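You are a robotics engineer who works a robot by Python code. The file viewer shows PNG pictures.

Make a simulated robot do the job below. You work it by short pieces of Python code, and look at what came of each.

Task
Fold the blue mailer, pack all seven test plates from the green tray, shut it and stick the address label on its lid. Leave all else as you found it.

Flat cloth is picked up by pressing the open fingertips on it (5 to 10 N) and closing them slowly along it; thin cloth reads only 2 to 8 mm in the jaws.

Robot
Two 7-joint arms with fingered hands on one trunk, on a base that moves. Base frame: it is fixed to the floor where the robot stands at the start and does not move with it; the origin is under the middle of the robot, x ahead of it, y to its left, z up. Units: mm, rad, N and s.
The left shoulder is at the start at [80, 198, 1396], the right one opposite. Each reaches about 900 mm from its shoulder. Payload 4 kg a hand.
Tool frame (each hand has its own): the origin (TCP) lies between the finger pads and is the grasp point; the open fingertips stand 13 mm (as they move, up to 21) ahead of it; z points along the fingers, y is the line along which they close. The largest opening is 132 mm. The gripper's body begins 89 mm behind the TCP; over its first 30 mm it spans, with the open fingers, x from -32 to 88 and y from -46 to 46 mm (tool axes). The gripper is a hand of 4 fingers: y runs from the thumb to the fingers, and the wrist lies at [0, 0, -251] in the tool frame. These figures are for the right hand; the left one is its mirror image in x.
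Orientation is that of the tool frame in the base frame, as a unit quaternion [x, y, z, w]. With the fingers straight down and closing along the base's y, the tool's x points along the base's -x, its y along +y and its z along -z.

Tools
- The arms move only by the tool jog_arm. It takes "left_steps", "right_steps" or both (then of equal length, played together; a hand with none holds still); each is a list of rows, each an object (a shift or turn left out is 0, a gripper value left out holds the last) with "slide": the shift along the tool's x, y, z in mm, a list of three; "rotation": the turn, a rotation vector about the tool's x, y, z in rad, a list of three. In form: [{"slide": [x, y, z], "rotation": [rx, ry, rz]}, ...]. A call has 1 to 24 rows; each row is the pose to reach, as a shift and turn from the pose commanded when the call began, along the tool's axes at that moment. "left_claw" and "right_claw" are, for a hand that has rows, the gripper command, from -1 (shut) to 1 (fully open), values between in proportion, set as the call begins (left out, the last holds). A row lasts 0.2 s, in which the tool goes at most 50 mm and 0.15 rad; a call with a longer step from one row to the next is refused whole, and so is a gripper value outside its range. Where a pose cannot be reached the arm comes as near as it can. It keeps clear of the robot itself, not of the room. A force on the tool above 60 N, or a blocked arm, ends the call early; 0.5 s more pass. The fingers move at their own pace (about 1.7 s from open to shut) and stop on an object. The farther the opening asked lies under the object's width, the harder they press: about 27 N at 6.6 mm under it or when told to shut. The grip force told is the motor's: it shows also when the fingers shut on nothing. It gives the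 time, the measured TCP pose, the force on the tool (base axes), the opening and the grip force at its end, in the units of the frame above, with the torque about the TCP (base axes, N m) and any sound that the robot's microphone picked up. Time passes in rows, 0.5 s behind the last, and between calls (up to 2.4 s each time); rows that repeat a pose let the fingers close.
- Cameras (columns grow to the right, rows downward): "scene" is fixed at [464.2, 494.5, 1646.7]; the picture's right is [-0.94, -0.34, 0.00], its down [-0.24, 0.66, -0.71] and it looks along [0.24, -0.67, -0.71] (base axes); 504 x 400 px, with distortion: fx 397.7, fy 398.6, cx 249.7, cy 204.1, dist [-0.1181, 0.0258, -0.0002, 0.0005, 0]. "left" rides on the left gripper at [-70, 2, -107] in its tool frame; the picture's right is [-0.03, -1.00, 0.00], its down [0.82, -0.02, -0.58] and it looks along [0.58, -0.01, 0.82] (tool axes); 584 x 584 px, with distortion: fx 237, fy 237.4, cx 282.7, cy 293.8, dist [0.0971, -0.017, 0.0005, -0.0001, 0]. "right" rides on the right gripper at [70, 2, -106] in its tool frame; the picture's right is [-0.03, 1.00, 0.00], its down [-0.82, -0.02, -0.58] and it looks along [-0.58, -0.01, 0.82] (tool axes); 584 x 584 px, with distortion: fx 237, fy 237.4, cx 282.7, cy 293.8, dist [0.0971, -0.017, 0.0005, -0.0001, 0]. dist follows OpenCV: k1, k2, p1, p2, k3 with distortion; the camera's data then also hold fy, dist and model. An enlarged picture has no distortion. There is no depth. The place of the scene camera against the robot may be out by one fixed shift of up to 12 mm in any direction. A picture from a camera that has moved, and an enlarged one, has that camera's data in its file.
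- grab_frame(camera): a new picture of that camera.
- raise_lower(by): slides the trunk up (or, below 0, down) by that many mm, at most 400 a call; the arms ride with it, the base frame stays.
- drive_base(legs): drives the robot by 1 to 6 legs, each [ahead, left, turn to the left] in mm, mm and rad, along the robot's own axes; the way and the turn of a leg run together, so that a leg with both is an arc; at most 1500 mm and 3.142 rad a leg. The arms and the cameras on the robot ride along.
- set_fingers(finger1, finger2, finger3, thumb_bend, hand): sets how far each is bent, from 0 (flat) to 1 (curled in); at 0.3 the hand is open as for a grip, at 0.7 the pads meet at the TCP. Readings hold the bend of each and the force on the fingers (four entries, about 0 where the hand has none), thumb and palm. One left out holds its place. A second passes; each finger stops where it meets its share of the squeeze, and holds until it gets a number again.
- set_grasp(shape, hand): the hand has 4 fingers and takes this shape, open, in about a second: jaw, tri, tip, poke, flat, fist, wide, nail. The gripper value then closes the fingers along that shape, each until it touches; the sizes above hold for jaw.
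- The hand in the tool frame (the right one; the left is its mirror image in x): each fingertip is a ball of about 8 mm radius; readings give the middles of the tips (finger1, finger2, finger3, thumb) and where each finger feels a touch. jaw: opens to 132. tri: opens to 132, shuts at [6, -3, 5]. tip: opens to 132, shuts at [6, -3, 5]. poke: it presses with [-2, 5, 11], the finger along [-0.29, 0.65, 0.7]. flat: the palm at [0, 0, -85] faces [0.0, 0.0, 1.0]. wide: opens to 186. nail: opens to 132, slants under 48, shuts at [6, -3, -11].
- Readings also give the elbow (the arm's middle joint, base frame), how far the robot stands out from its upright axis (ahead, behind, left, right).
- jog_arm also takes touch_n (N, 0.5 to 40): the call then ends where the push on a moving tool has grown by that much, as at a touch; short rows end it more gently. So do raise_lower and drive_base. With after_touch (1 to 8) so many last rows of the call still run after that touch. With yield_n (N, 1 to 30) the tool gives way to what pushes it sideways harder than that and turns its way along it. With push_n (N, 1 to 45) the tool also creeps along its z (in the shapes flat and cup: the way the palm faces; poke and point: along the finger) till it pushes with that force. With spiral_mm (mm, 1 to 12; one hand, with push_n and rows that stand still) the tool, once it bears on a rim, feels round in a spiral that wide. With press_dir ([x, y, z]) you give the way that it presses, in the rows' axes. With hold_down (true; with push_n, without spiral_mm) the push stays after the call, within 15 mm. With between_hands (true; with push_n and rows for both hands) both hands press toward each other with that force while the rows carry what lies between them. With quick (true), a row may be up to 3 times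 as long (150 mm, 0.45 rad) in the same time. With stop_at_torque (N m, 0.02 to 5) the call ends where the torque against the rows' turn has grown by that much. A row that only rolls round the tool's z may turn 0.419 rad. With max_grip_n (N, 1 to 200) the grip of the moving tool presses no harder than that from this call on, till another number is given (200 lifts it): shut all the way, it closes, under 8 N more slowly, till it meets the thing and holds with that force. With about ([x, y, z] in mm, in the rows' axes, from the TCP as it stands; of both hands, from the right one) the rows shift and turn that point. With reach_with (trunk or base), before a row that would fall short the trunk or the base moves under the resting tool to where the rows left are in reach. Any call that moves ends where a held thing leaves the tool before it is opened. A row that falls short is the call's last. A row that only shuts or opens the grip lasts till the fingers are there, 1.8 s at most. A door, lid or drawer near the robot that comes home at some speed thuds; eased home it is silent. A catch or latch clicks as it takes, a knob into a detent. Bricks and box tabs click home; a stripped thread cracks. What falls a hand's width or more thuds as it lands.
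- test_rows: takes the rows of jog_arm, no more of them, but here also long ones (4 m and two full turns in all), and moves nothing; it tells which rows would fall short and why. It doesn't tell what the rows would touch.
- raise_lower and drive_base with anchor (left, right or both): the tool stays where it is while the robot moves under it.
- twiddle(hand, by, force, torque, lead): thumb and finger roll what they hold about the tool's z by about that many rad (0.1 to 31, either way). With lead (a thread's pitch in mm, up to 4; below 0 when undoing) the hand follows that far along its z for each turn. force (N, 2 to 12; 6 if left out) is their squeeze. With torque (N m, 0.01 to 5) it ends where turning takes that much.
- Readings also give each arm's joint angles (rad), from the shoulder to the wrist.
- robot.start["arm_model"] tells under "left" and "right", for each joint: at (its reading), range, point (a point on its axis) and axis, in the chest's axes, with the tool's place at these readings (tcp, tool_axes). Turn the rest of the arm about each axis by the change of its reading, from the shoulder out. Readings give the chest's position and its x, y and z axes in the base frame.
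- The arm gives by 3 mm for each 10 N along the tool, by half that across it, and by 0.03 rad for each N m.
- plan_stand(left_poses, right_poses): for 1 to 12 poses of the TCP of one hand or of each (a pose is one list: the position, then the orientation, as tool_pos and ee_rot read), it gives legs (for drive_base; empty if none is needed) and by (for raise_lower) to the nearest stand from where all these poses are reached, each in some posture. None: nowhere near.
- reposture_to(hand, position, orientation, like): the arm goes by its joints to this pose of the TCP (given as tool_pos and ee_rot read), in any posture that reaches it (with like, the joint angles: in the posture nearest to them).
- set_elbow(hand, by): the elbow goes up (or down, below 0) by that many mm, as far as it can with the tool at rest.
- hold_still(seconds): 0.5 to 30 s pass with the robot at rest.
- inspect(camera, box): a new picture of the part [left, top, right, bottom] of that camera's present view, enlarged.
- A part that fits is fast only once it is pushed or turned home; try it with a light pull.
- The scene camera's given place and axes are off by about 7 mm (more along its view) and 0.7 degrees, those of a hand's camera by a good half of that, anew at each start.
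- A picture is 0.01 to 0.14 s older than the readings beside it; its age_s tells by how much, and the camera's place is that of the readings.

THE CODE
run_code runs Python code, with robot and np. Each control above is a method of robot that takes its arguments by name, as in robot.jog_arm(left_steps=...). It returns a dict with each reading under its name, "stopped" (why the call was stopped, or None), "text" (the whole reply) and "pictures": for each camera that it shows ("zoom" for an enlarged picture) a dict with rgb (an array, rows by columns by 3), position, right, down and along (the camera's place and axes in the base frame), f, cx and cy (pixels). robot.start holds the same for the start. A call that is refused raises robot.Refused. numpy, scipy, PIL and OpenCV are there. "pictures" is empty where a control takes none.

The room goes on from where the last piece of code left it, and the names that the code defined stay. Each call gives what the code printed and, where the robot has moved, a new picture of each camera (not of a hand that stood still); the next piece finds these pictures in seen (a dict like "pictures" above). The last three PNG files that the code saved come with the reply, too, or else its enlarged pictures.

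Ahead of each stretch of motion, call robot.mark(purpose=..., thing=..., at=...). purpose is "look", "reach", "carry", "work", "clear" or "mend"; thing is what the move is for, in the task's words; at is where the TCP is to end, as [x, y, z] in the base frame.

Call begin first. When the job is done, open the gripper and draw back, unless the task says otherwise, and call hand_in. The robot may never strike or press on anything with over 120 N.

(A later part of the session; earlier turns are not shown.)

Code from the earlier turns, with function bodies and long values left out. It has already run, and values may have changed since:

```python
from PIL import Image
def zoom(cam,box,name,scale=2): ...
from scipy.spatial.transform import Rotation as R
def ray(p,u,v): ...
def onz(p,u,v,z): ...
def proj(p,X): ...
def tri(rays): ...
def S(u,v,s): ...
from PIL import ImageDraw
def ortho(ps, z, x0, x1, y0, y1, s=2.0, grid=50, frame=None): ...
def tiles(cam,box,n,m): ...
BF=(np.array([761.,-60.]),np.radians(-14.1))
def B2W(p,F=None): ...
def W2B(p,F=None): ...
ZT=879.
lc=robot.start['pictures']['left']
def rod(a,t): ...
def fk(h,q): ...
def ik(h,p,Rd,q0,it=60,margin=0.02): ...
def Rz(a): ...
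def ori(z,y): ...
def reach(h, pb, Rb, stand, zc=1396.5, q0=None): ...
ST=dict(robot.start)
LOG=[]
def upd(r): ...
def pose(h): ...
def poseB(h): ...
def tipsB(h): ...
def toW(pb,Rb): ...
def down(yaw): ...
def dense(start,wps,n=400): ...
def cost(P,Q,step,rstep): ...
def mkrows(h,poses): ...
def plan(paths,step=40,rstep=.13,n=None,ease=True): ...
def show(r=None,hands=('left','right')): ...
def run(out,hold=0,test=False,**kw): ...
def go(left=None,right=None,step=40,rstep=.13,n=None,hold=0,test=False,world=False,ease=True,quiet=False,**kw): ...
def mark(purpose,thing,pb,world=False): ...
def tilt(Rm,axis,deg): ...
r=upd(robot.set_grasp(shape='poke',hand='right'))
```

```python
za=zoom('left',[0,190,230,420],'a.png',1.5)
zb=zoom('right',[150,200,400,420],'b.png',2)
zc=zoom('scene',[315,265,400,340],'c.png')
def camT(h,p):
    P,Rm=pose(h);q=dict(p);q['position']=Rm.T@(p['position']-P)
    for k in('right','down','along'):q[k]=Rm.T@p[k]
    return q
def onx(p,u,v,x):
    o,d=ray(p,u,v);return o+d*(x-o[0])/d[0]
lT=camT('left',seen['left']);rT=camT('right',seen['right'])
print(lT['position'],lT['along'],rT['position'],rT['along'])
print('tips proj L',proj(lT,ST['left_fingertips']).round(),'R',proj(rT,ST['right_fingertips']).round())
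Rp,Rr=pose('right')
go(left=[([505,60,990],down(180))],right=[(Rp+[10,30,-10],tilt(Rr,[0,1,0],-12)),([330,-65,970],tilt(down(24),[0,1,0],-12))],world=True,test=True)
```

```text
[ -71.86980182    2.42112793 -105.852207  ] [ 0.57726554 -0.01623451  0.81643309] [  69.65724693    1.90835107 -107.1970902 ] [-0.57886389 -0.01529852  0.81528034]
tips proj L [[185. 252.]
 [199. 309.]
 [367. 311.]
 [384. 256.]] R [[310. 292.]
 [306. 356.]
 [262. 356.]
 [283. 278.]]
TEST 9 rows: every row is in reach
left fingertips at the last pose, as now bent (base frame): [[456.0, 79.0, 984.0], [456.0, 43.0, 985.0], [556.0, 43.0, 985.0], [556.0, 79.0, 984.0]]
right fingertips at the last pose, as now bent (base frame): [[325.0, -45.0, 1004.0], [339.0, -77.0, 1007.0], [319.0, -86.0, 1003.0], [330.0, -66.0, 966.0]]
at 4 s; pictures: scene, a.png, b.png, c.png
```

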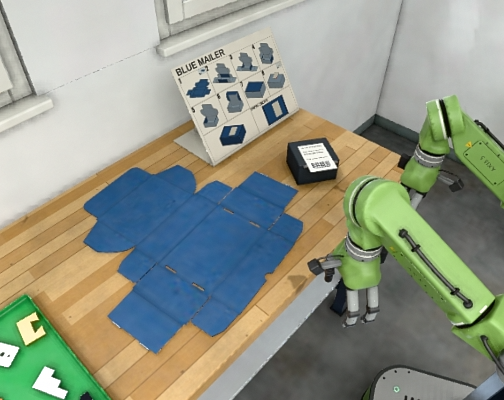

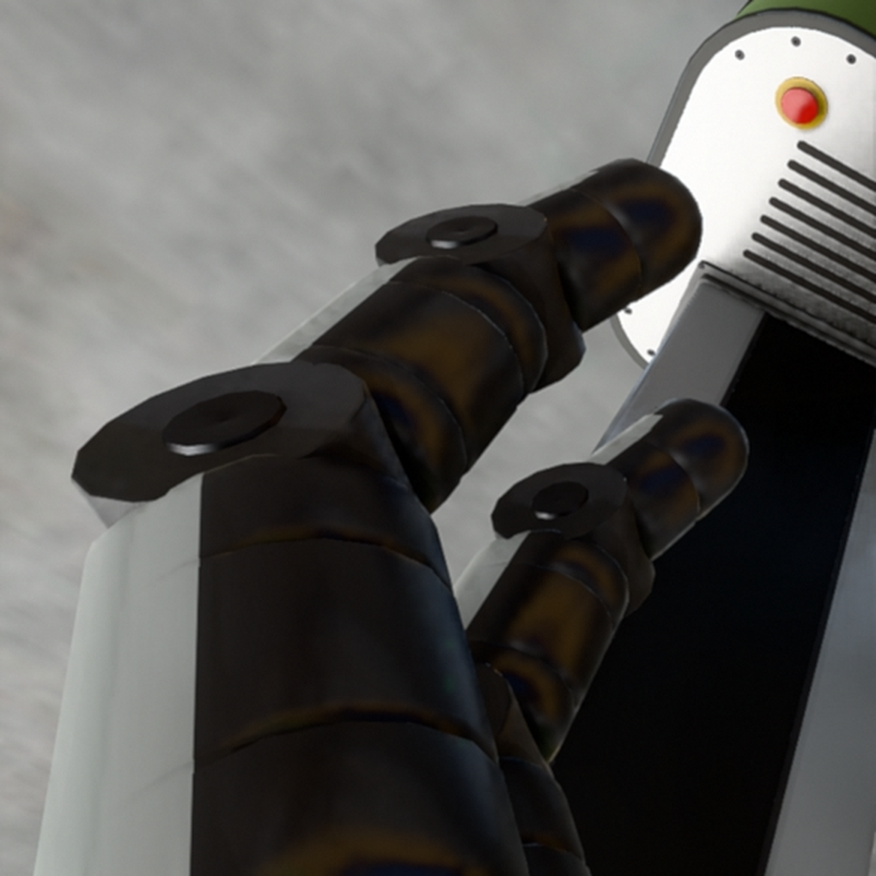

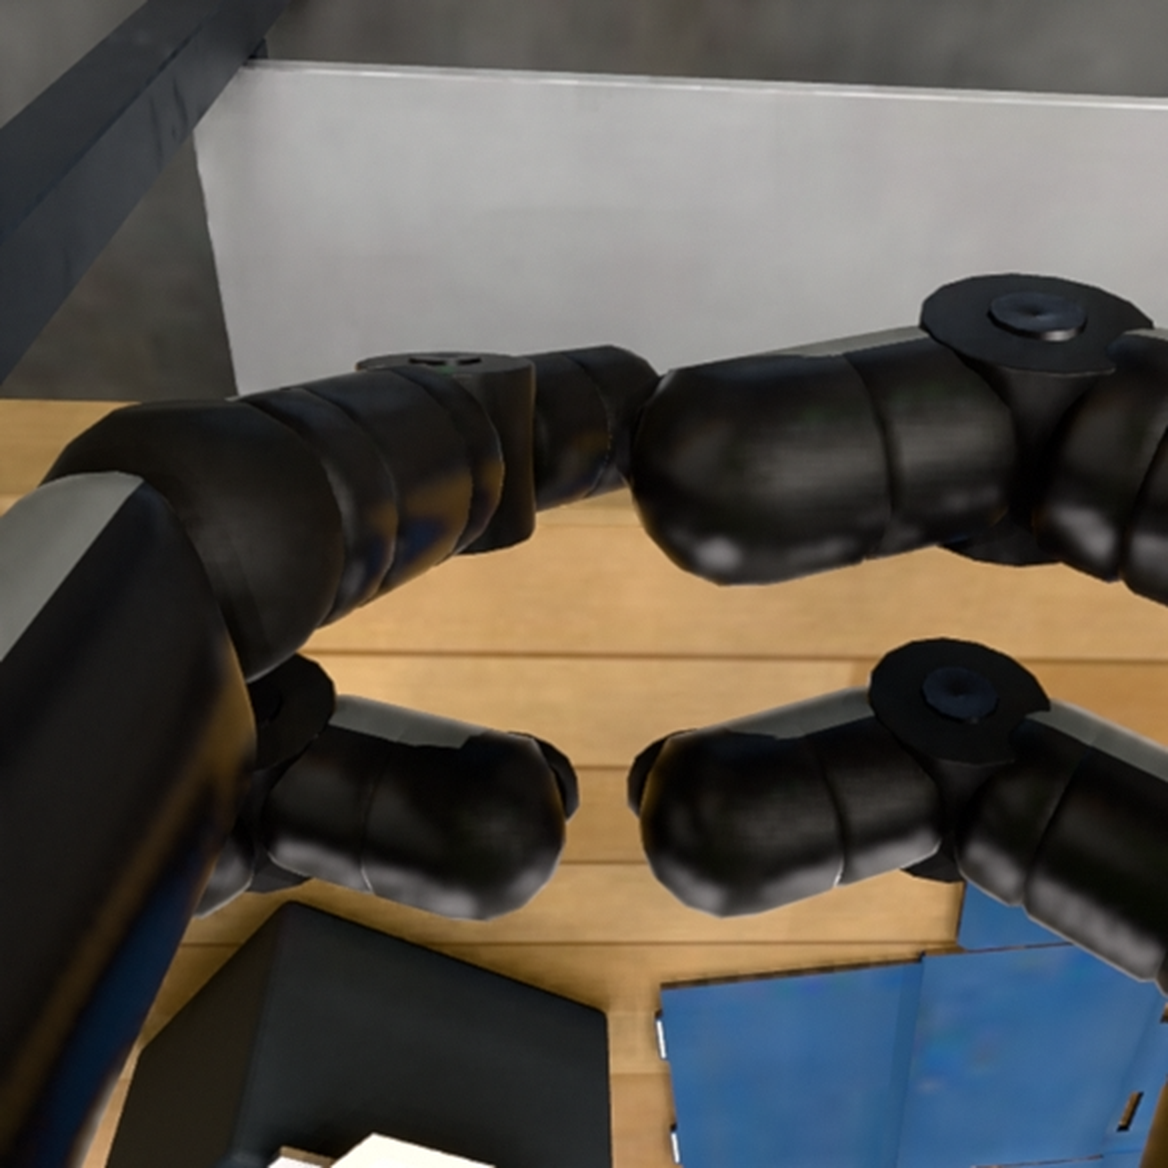

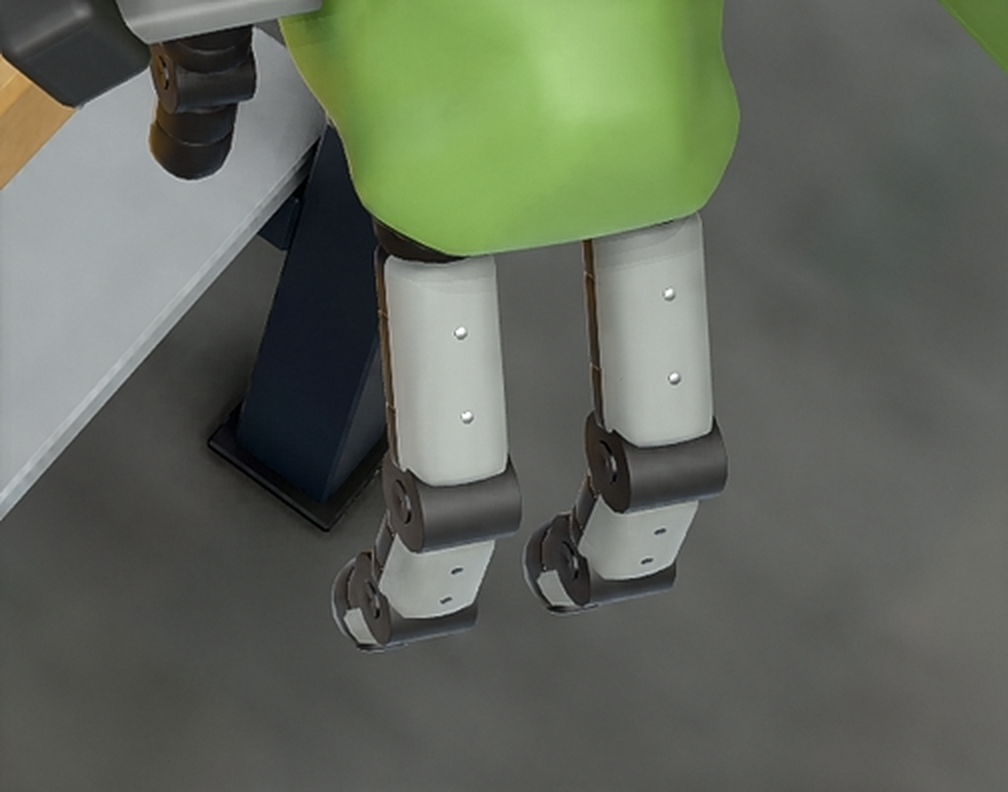

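```python
zaT=camT('left',za);zbT=camT('right',zb)
print('L84 PIP',onx(zaT,*S(226,420,1.5),-30).round(1),'DIP',onx(zaT,*S(463,230,1.5),-28).round(1),'DIP far',onx(zaT,*S(561,498,1.5),8).round(1))
print('R curl DIP near',onx(zbT,*S(1038,312,2),28).round(1),'far',onx(zbT,*S(960,692,2),-8).round(1))
rT0=camT('right',seen['right']);print('R curl PIP near',onx(rT0,516,288,30).round(1))
l0=dict(robot.start['pictures']['left']);P0=np.array(robot.start['left_tool_pos']);R0=R.from_quat(robot.start['left_ee_rot']).as_matrix()
l0['position']=R0.T@(l0['position']-P0)
for k in('right','down','along'):l0[k]=R0.T@l0[k]
print('L132 PIP',onx(l0,60,299,-30).round(1),'DIP',onx(l0,93,250,-28).round(1))
zd=zoom('right',[235,325,335,395],'a.png',2)
ze=zoom('left',[130,285,220,345],'b.png',2)
zf=zoom('right',[240,245,320,315],'c.png',2)
```

```text
L84 PIP [-30.   60.9 -51.6] DIP [-28.   62.8 -15.3] DIP far [  8.   61.5 -17.2]
R curl DIP near [ 28.   35.4 -21.5] far [ -8.   32.4 -28.9]
R curl PIP near [ 30.   63.3 -51. ]
L132 PIP [-30.   59.9 -52. ] DIP [-28.   73.4 -18.4]
at 4 s; pictures: a.png, b.png, c.png
```

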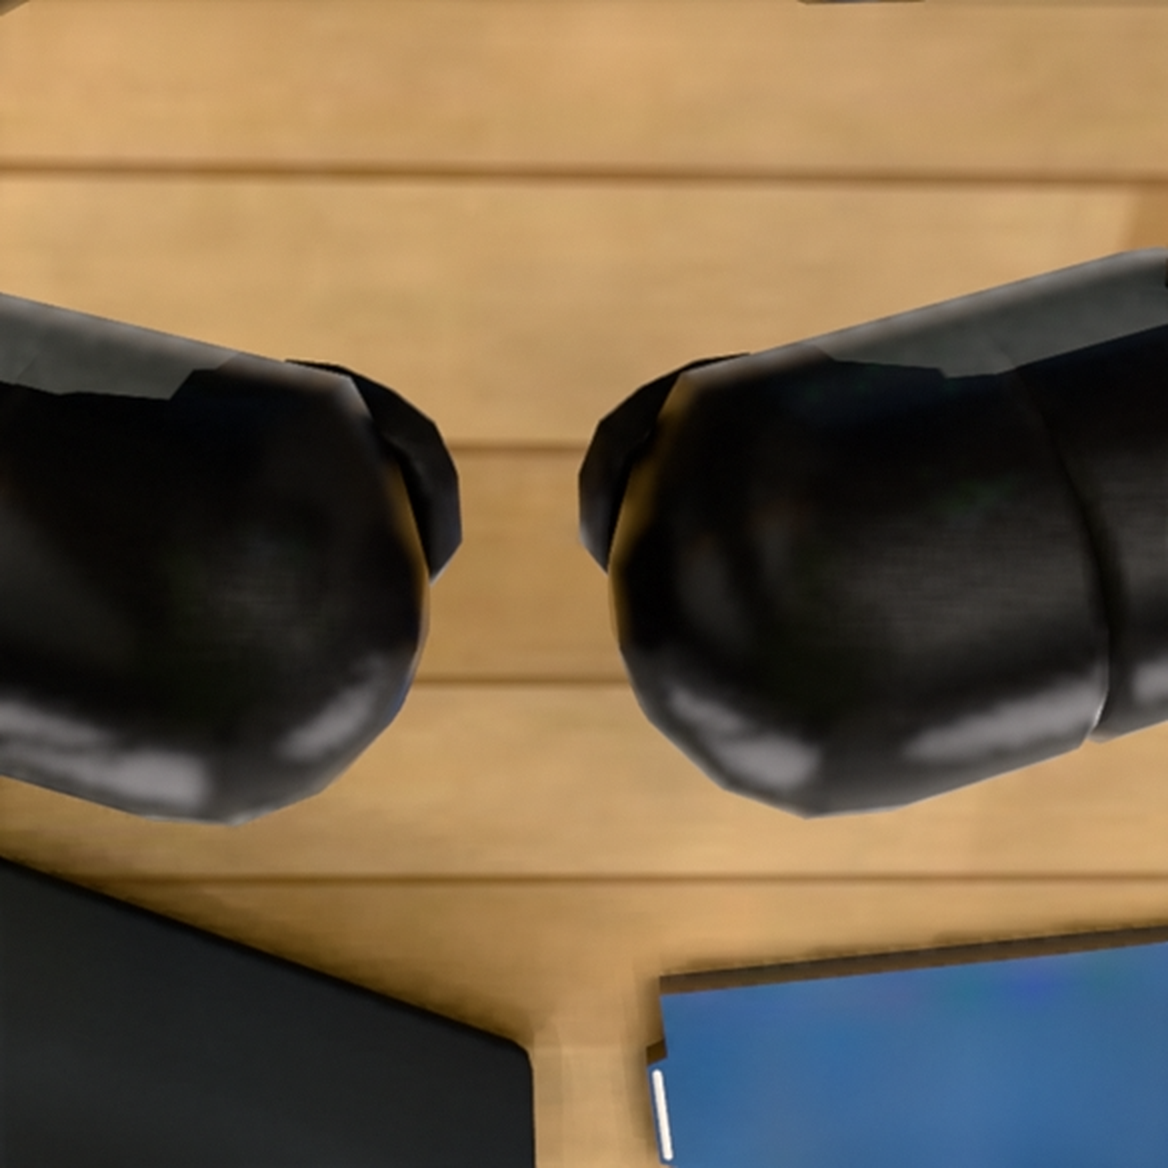

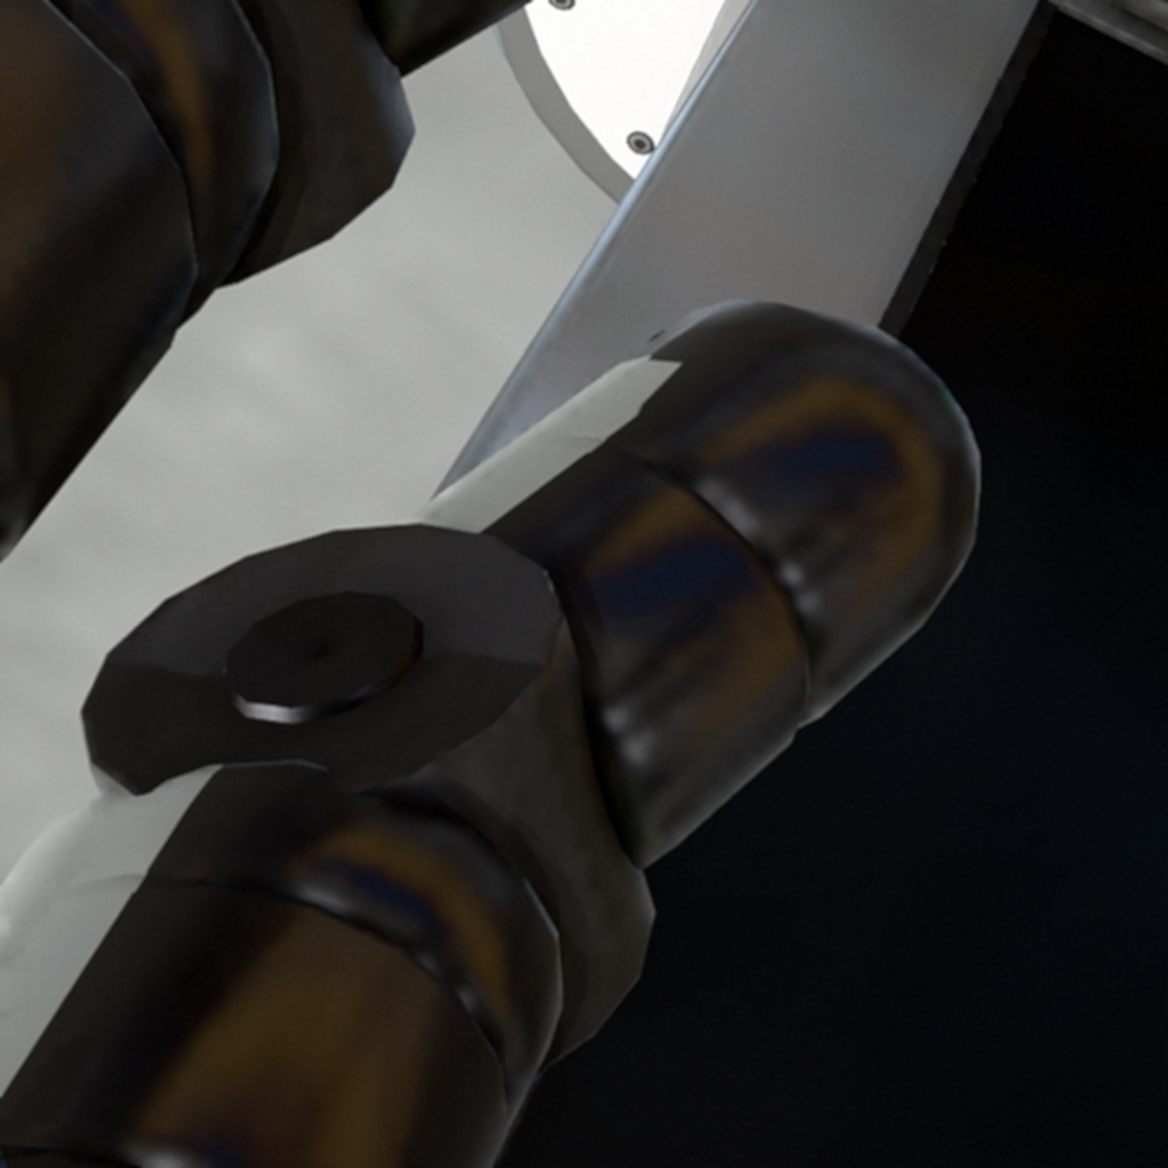

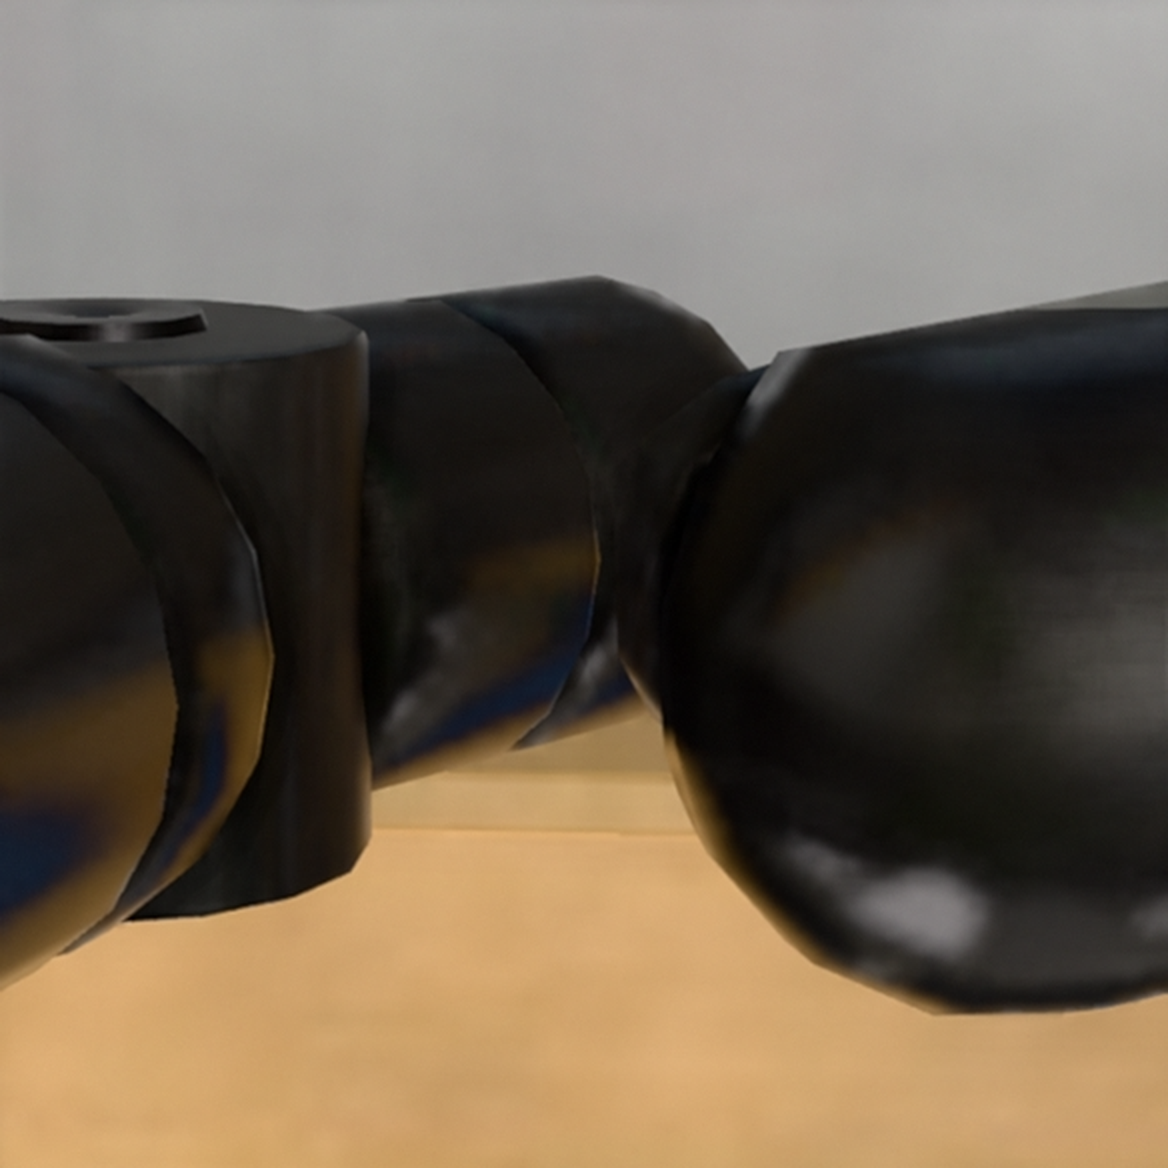

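```python
class Abort(Exception):pass
def run(out,hold=0,test=False,check=True,**kw):
    N=len(next(iter(out.values())))
    out={h:o+[o[-1]]*hold for h,o in out.items()};N+=hold
    nch=int(np.ceil(N/24));sz=int(np.ceil(N/nch))
    if test or check:
        idx=sorted(set(np.linspace(0,N-1,min(N,24)).round().astype(int)))
        r=robot.test_rows(**{h+'_steps':mkrows(h,[o[i] for i in idx]) for h,o in out.items()})
        ok='every row is in reach' in r['text']
        if test or not ok: print('TEST',N,'rows:',r['text'].split('\n')[0][:700] if ok else r['text'][:1200])
        if test: return ok
        if not ok: raise Abort('not in reach')
    for i in range(0,N,sz):
        r=upd(robot.jog_arm(**{h+'_steps':mkrows(h,o[i:i+sz]) for h,o in out.items()},**kw))
        if r['stopped']:break
        if 'out of reach' in r['text']:
            show(r);raise Abort('fell short')
    return r
def drive_to(u,v,hd=0.,**kw):
    x,y,th=ST['robot x, y, heading'];T=B2W([u,v,0]);dth=BF[1]+hd-th
    d=Rz(-th)@np.array([T[0]-x,T[1]-y,0])
    if abs(dth)>1e-4:
        M=np.array([[np.sin(dth),-(1-np.cos(dth))],[1-np.cos(dth),np.sin(dth)]])/dth;d=np.linalg.solve(M,d[:2])
    r=upd(robot.drive_base(legs=[[float(d[0]),float(d[1]),float(dth)]],**kw));show(r)
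    x,y,th=ST['robot x, y, heading'];print('base B',W2B([x,y,0]).round(1)[:2],round(th-BF[1],3))
    return r
Rp,Rr=pose('right')
go(left=[([510,60,980],down(180))],right=[(Rp+[10,30,-10],tilt(Rr,[0,1,0],-12)),([318,-65,960],tilt(down(24),[0,1,0],-17))],world=True)
drive_to(-500,0)
```

```text
stopped: None | t 6.0
  > left joints allow a turn about the tool's z of: [2.443, -3.84]
  > right joints allow a turn about the tool's z of: [0.524, -5.76]
left B [-272.7   58.9  100.7] z [-0. -0. -1.] y [-0.97 -0.25  0.  ] F [ 0.2 -0.6  0.1] open 84.4 ff [0.1, 0.0, 0.0, 0.0, 0.0, 0.1] q [-0.3   0.03  0.84  1.12  2.05  2.64 -0.79]
right B [-426.8 -113.7   80.8] z [ 0.29  0.07 -0.95] y [0.75 0.6  0.28] F [ 0.5 -0.8  0.5] open 0.0 ff [0.1, 0.1, 0.0, 0.0, 0.1, 0.0] q [-0.68 -0.51  0.37  2.26  2.04  2.39  2.43]
stopped: None | t 8.7
left B [ 10.   67.8 100.4] z [-0. -0. -1.] y [-1.   -0.01  0.  ] F [ 0.9  0.  -0.1] open 84.4 ff [0.0, 0.1, 0.0, 0.0, 0.1, 0.1] q [-0.3   0.03  0.84  1.12  2.05  2.64 -0.79]
right B [-181.4  -64.    80.6] z [ 0.3   0.   -0.95] y [0.87 0.4  0.27] F [0.1 0.2 0.1] open 0.0 ff [0.1, 0.0, 0.1, 0.0, 0.0, 0.1] q [-0.68 -0.52  0.37  2.26  2.04  2.39  2.42]
base B [-501.    -1.1] 0.006
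at 9 s; pictures: scene, right, left
```

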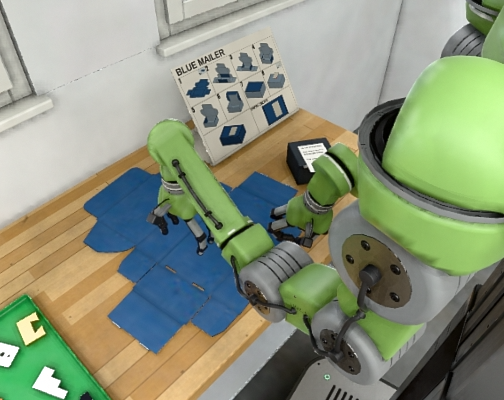

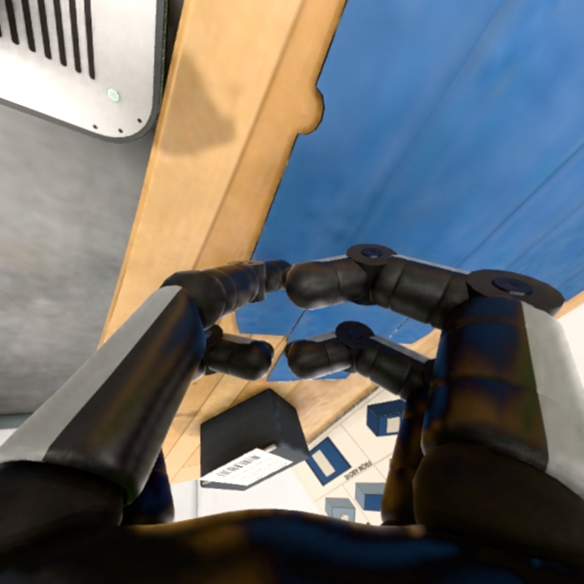

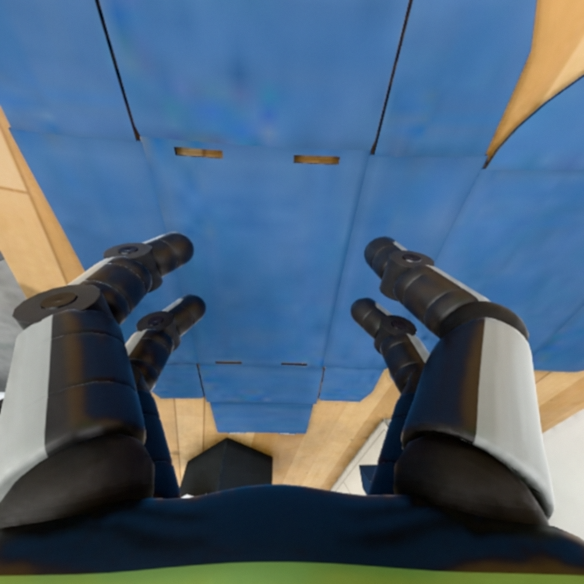

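```python
# panel model (top face of flat blank, box frame); angles in degrees
def mir(P):return [(u,-v) for u,v in P]
PAN={'base':(None,None,None,[(-80,-121),(80,-121),(80,121),(-80,121)]),
 'F':('base',(-80,0),(0,1),[(-80,-119.5),(-161,-119.5),(-161,-11),(-150,0),(-161,11),(-161,119.5),(-80,119.5)]),
 'K':('base',(80,0),(0,-1),[(80,-119.5),(162,-119.5),(162,119.5),(80,119.5)]),
 'lid':('K',(162,0),(0,-1),[(162,-111),(319,-111),(319,111),(162,111)]),
 'tuck':('lid',(319,0),(0,-1),[(319,-106),(375,-106),(389,-100),(395,-86),(395,86),(389,100),(375,106),(319,106)])}
for s,n in((1,'L'),(-1,'R')):
    f=(lambda P:P) if s>0 else mir
    PAN['eF'+n]=('F',(0,s*119.5),(s,0),f([(-83,119.5),(-83,191),(-87,195),(-143,195),(-156,169),(-159,119.5)]))
    PAN['eK'+n]=('K',(0,s*119.5),(s,0),f([(83,119.5),(83,191),(87,195),(143,195),(156,169),(159,119.5)]))
    PAN['S'+n]=('base',(0,s*121),(s,0),f([(-81,121),(-81,204),(81,204),(81,121)]))
    PAN['r'+n]=('S'+n,(0,s*204),(s,0),f([(-77,204),(-77,210),(77,210),(77,204)]))
    PAN['I'+n]=('r'+n,(0,s*210),(s,0),f([(-77,210),(-74,290),(-57,290),(-55,293),(-29,293),(-27,290),(27,290),(29,293),(55,293),(57,290),(74,290),(77,210)]))
    PAN['w'+n]=('lid',(0,s*111),(s,0),f([(164,111),(166,122),(172,135),(182,148),(203,167),(229,183),(286,183),(311,111)]))
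SLOT=[[(a,s*113),(b,s*113),(b,s*117.5),(a,s*117.5)] for s in(1,-1) for a,b in((-58,-26),(26,58))]
def frames(A,h0=1.0):
    T={}
    def g(k):
        if k in T:return T[k]
        par,pt,ax,_=PAN[k]
        if par is None:T[k]=(np.eye(3),np.zeros(3));return T[k]
        Rp,tp=g(par);c=np.array([pt[0],pt[1],h0]);Ri=rod(np.array([ax[0],ax[1],0.]),np.radians(A.get(k,0)))
        T[k]=(Rp@Ri,Rp@(c-Ri@c)+tp);return T[k]
    for k in PAN:g(k)
    return T
def ppt(A,k,u,v,h=1.0):
    Rk,t=frames(A)[k];return Rk@np.array([u,v,h])+t
def polys(A,h=2.):
    T=frames(A);o={k:np.array([[u,v,h] for u,v in PAN[k][3]])@T[k][0].T+T[k][1] for k in PAN}
    for i,s in enumerate(SLOT):o['slot%d'%i]=np.array([[u,v,h] for u,v in s])
    return o
def overlay(p,A,name,scale=2,F=None,pts=None,only=None):
    im=Image.fromarray(p['rgb']);im=im.resize((int(im.width*scale),int(im.height*scale)),Image.LANCZOS);d=ImageDraw.Draw(im,'RGBA')
    for k,P in polys(A).items():
        if only and k not in only:continue
        for a,b in zip(P,np.roll(P,-1,0)):
            X=B2W(a+(b-a)*np.linspace(0,1,12)[:,None],F);D=X-p['position']
            ok=(D@p['along'])>0.5*np.linalg.norm(D,axis=1)
            uv=(proj(p,X)+.5)*scale-.5
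            for i in range(11):
                if ok[i] and ok[i+1]:d.line([tuple(uv[i]),tuple(uv[i+1])],fill=(255,60,0,200))
    if pts is not None:
        for uv in (proj(p,B2W(pts))+.5)*scale-.5:d.ellipse([uv[0]-3,uv[1]-3,uv[0]+3,uv[1]+3],outline=(0,255,0,255))
    im.save(name)
overlay(seen['left'],{},'a.png');overlay(seen['right'],{},'b.png')
zz=zoom('right',[230,0,380,270],'c.png',2)
```

```text
at 9 s; pictures: a.png, b.png, c.png
```

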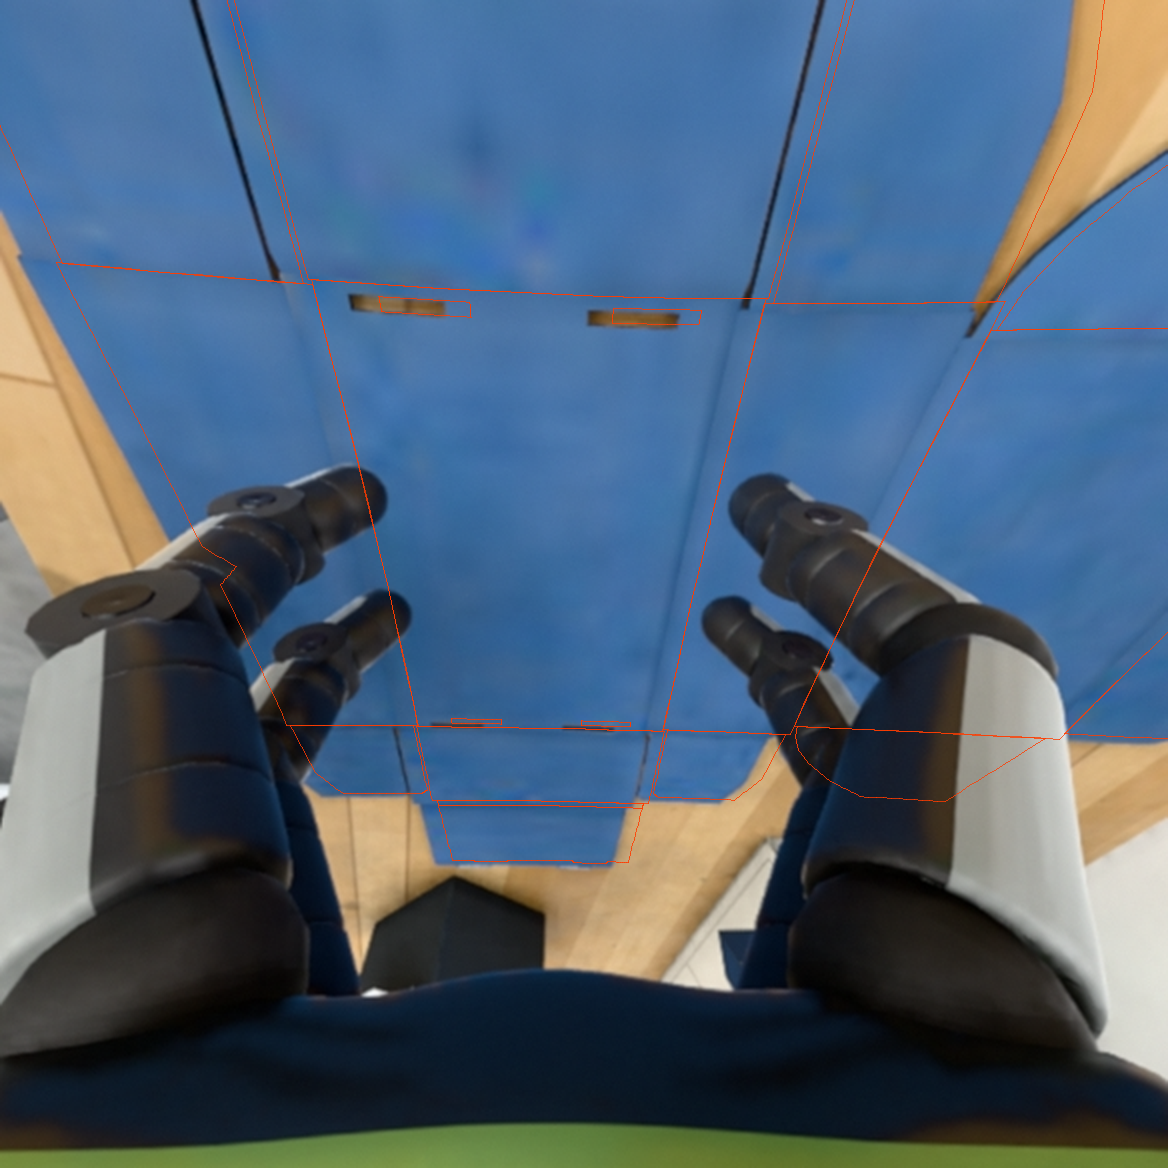

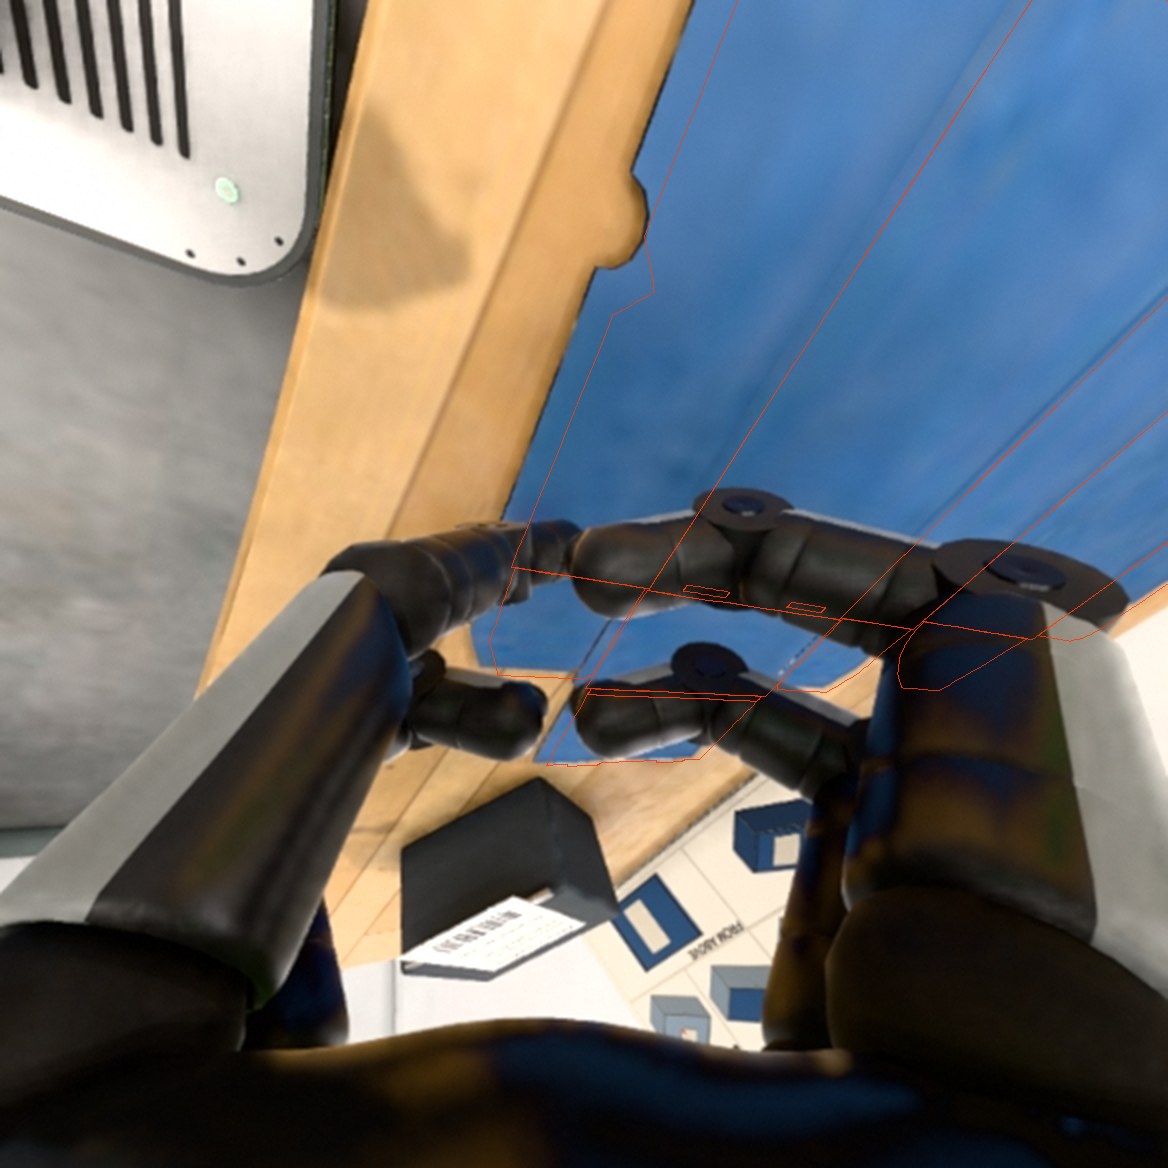

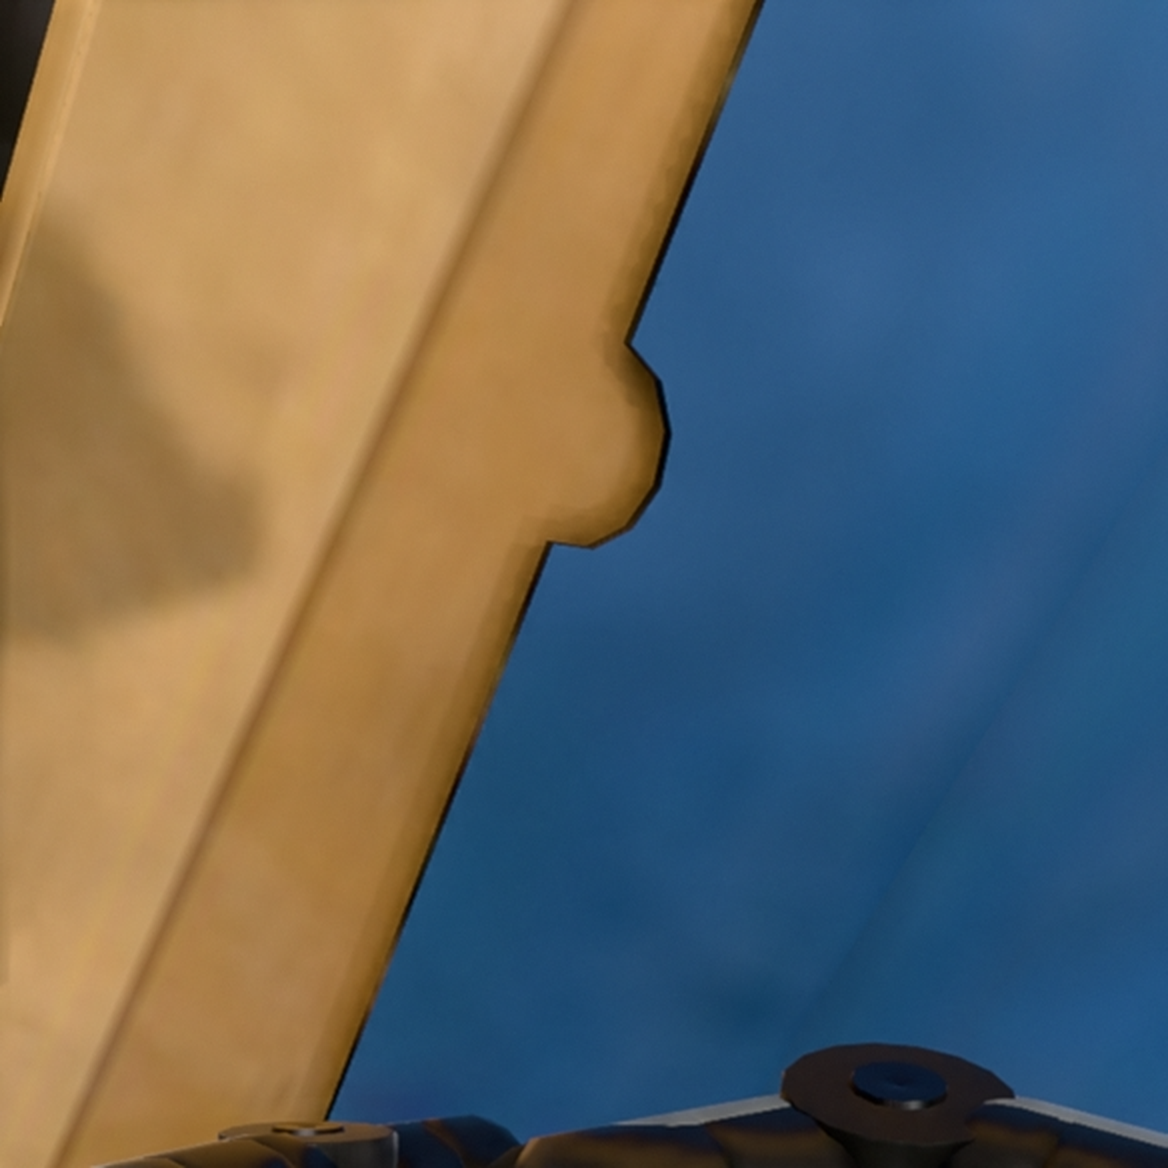

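```python
TL1=tiles('left',[0,0,584,450],3,3);TR1=tiles('right',[150,0,500,400],2,3)
zl1=robot.inspect(camera='left',box=[140,215,230,335])['pictures']['zoom']
zl2=robot.inspect(camera='left',box=[330,220,420,340])['pictures']['zoom']
zr1=robot.inspect(camera='right',box=[225,260,345,390])['pictures']['zoom']
def nomcam(h,p):
    q=camT(h,p);q['position']=np.array([-70,2,-107.]) if h=='left' else np.array([70,2,-106.]);return q
def drawtips(h,p,name,tips=None,scale=2):
    q=nomcam(h,p);im=Image.fromarray((255*(p['rgb']/255.)**.6).astype(np.uint8));im=im.resize((im.width*scale,im.height*scale),Image.LANCZOS);d=ImageDraw.Draw(im)
    for t in (tips if tips is not None else ST[h+'_fingertips']):
        t=np.array(t,float);w=t-q['position'];w/=np.linalg.norm(w);a=np.cross(w,[0,1,0]);a/=np.linalg.norm(a);b=np.cross(w,a)
        C=[t+8*(a*np.cos(s)+b*np.sin(s)) for s in np.linspace(0,2*np.pi,40)]
        d.line([tuple(x) for x in (proj(q,C)+.5)*scale-.5],fill=(255,0,0))
    im.save(name)
print(ST['left_fingertips'],ST['right_fingertips'])
LT=[[-18,50.1,5.3],[18,50.1,5.3],[18,-50.1,5.3],[-18,-50.1,5.3]]
drawtips('left',zl1,'a.png',LT);drawtips('left',zl2,'b.png',LT);drawtips('right',zr1,'c.png')
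```

```text
[[-18.0, 49.7, 5.1], [18.7, 49.6, 5.3], [17.7, -50.0, 4.6], [-17.4, -51.0, 6.4]] [[17.8, 10.9, -33.6], [-18.7, 10.4, -33.4], [-17.4, -10.2, -33.6], [0.4, 0.0, 5.7]]
at 9 s; pictures: a.png, b.png, c.png
```

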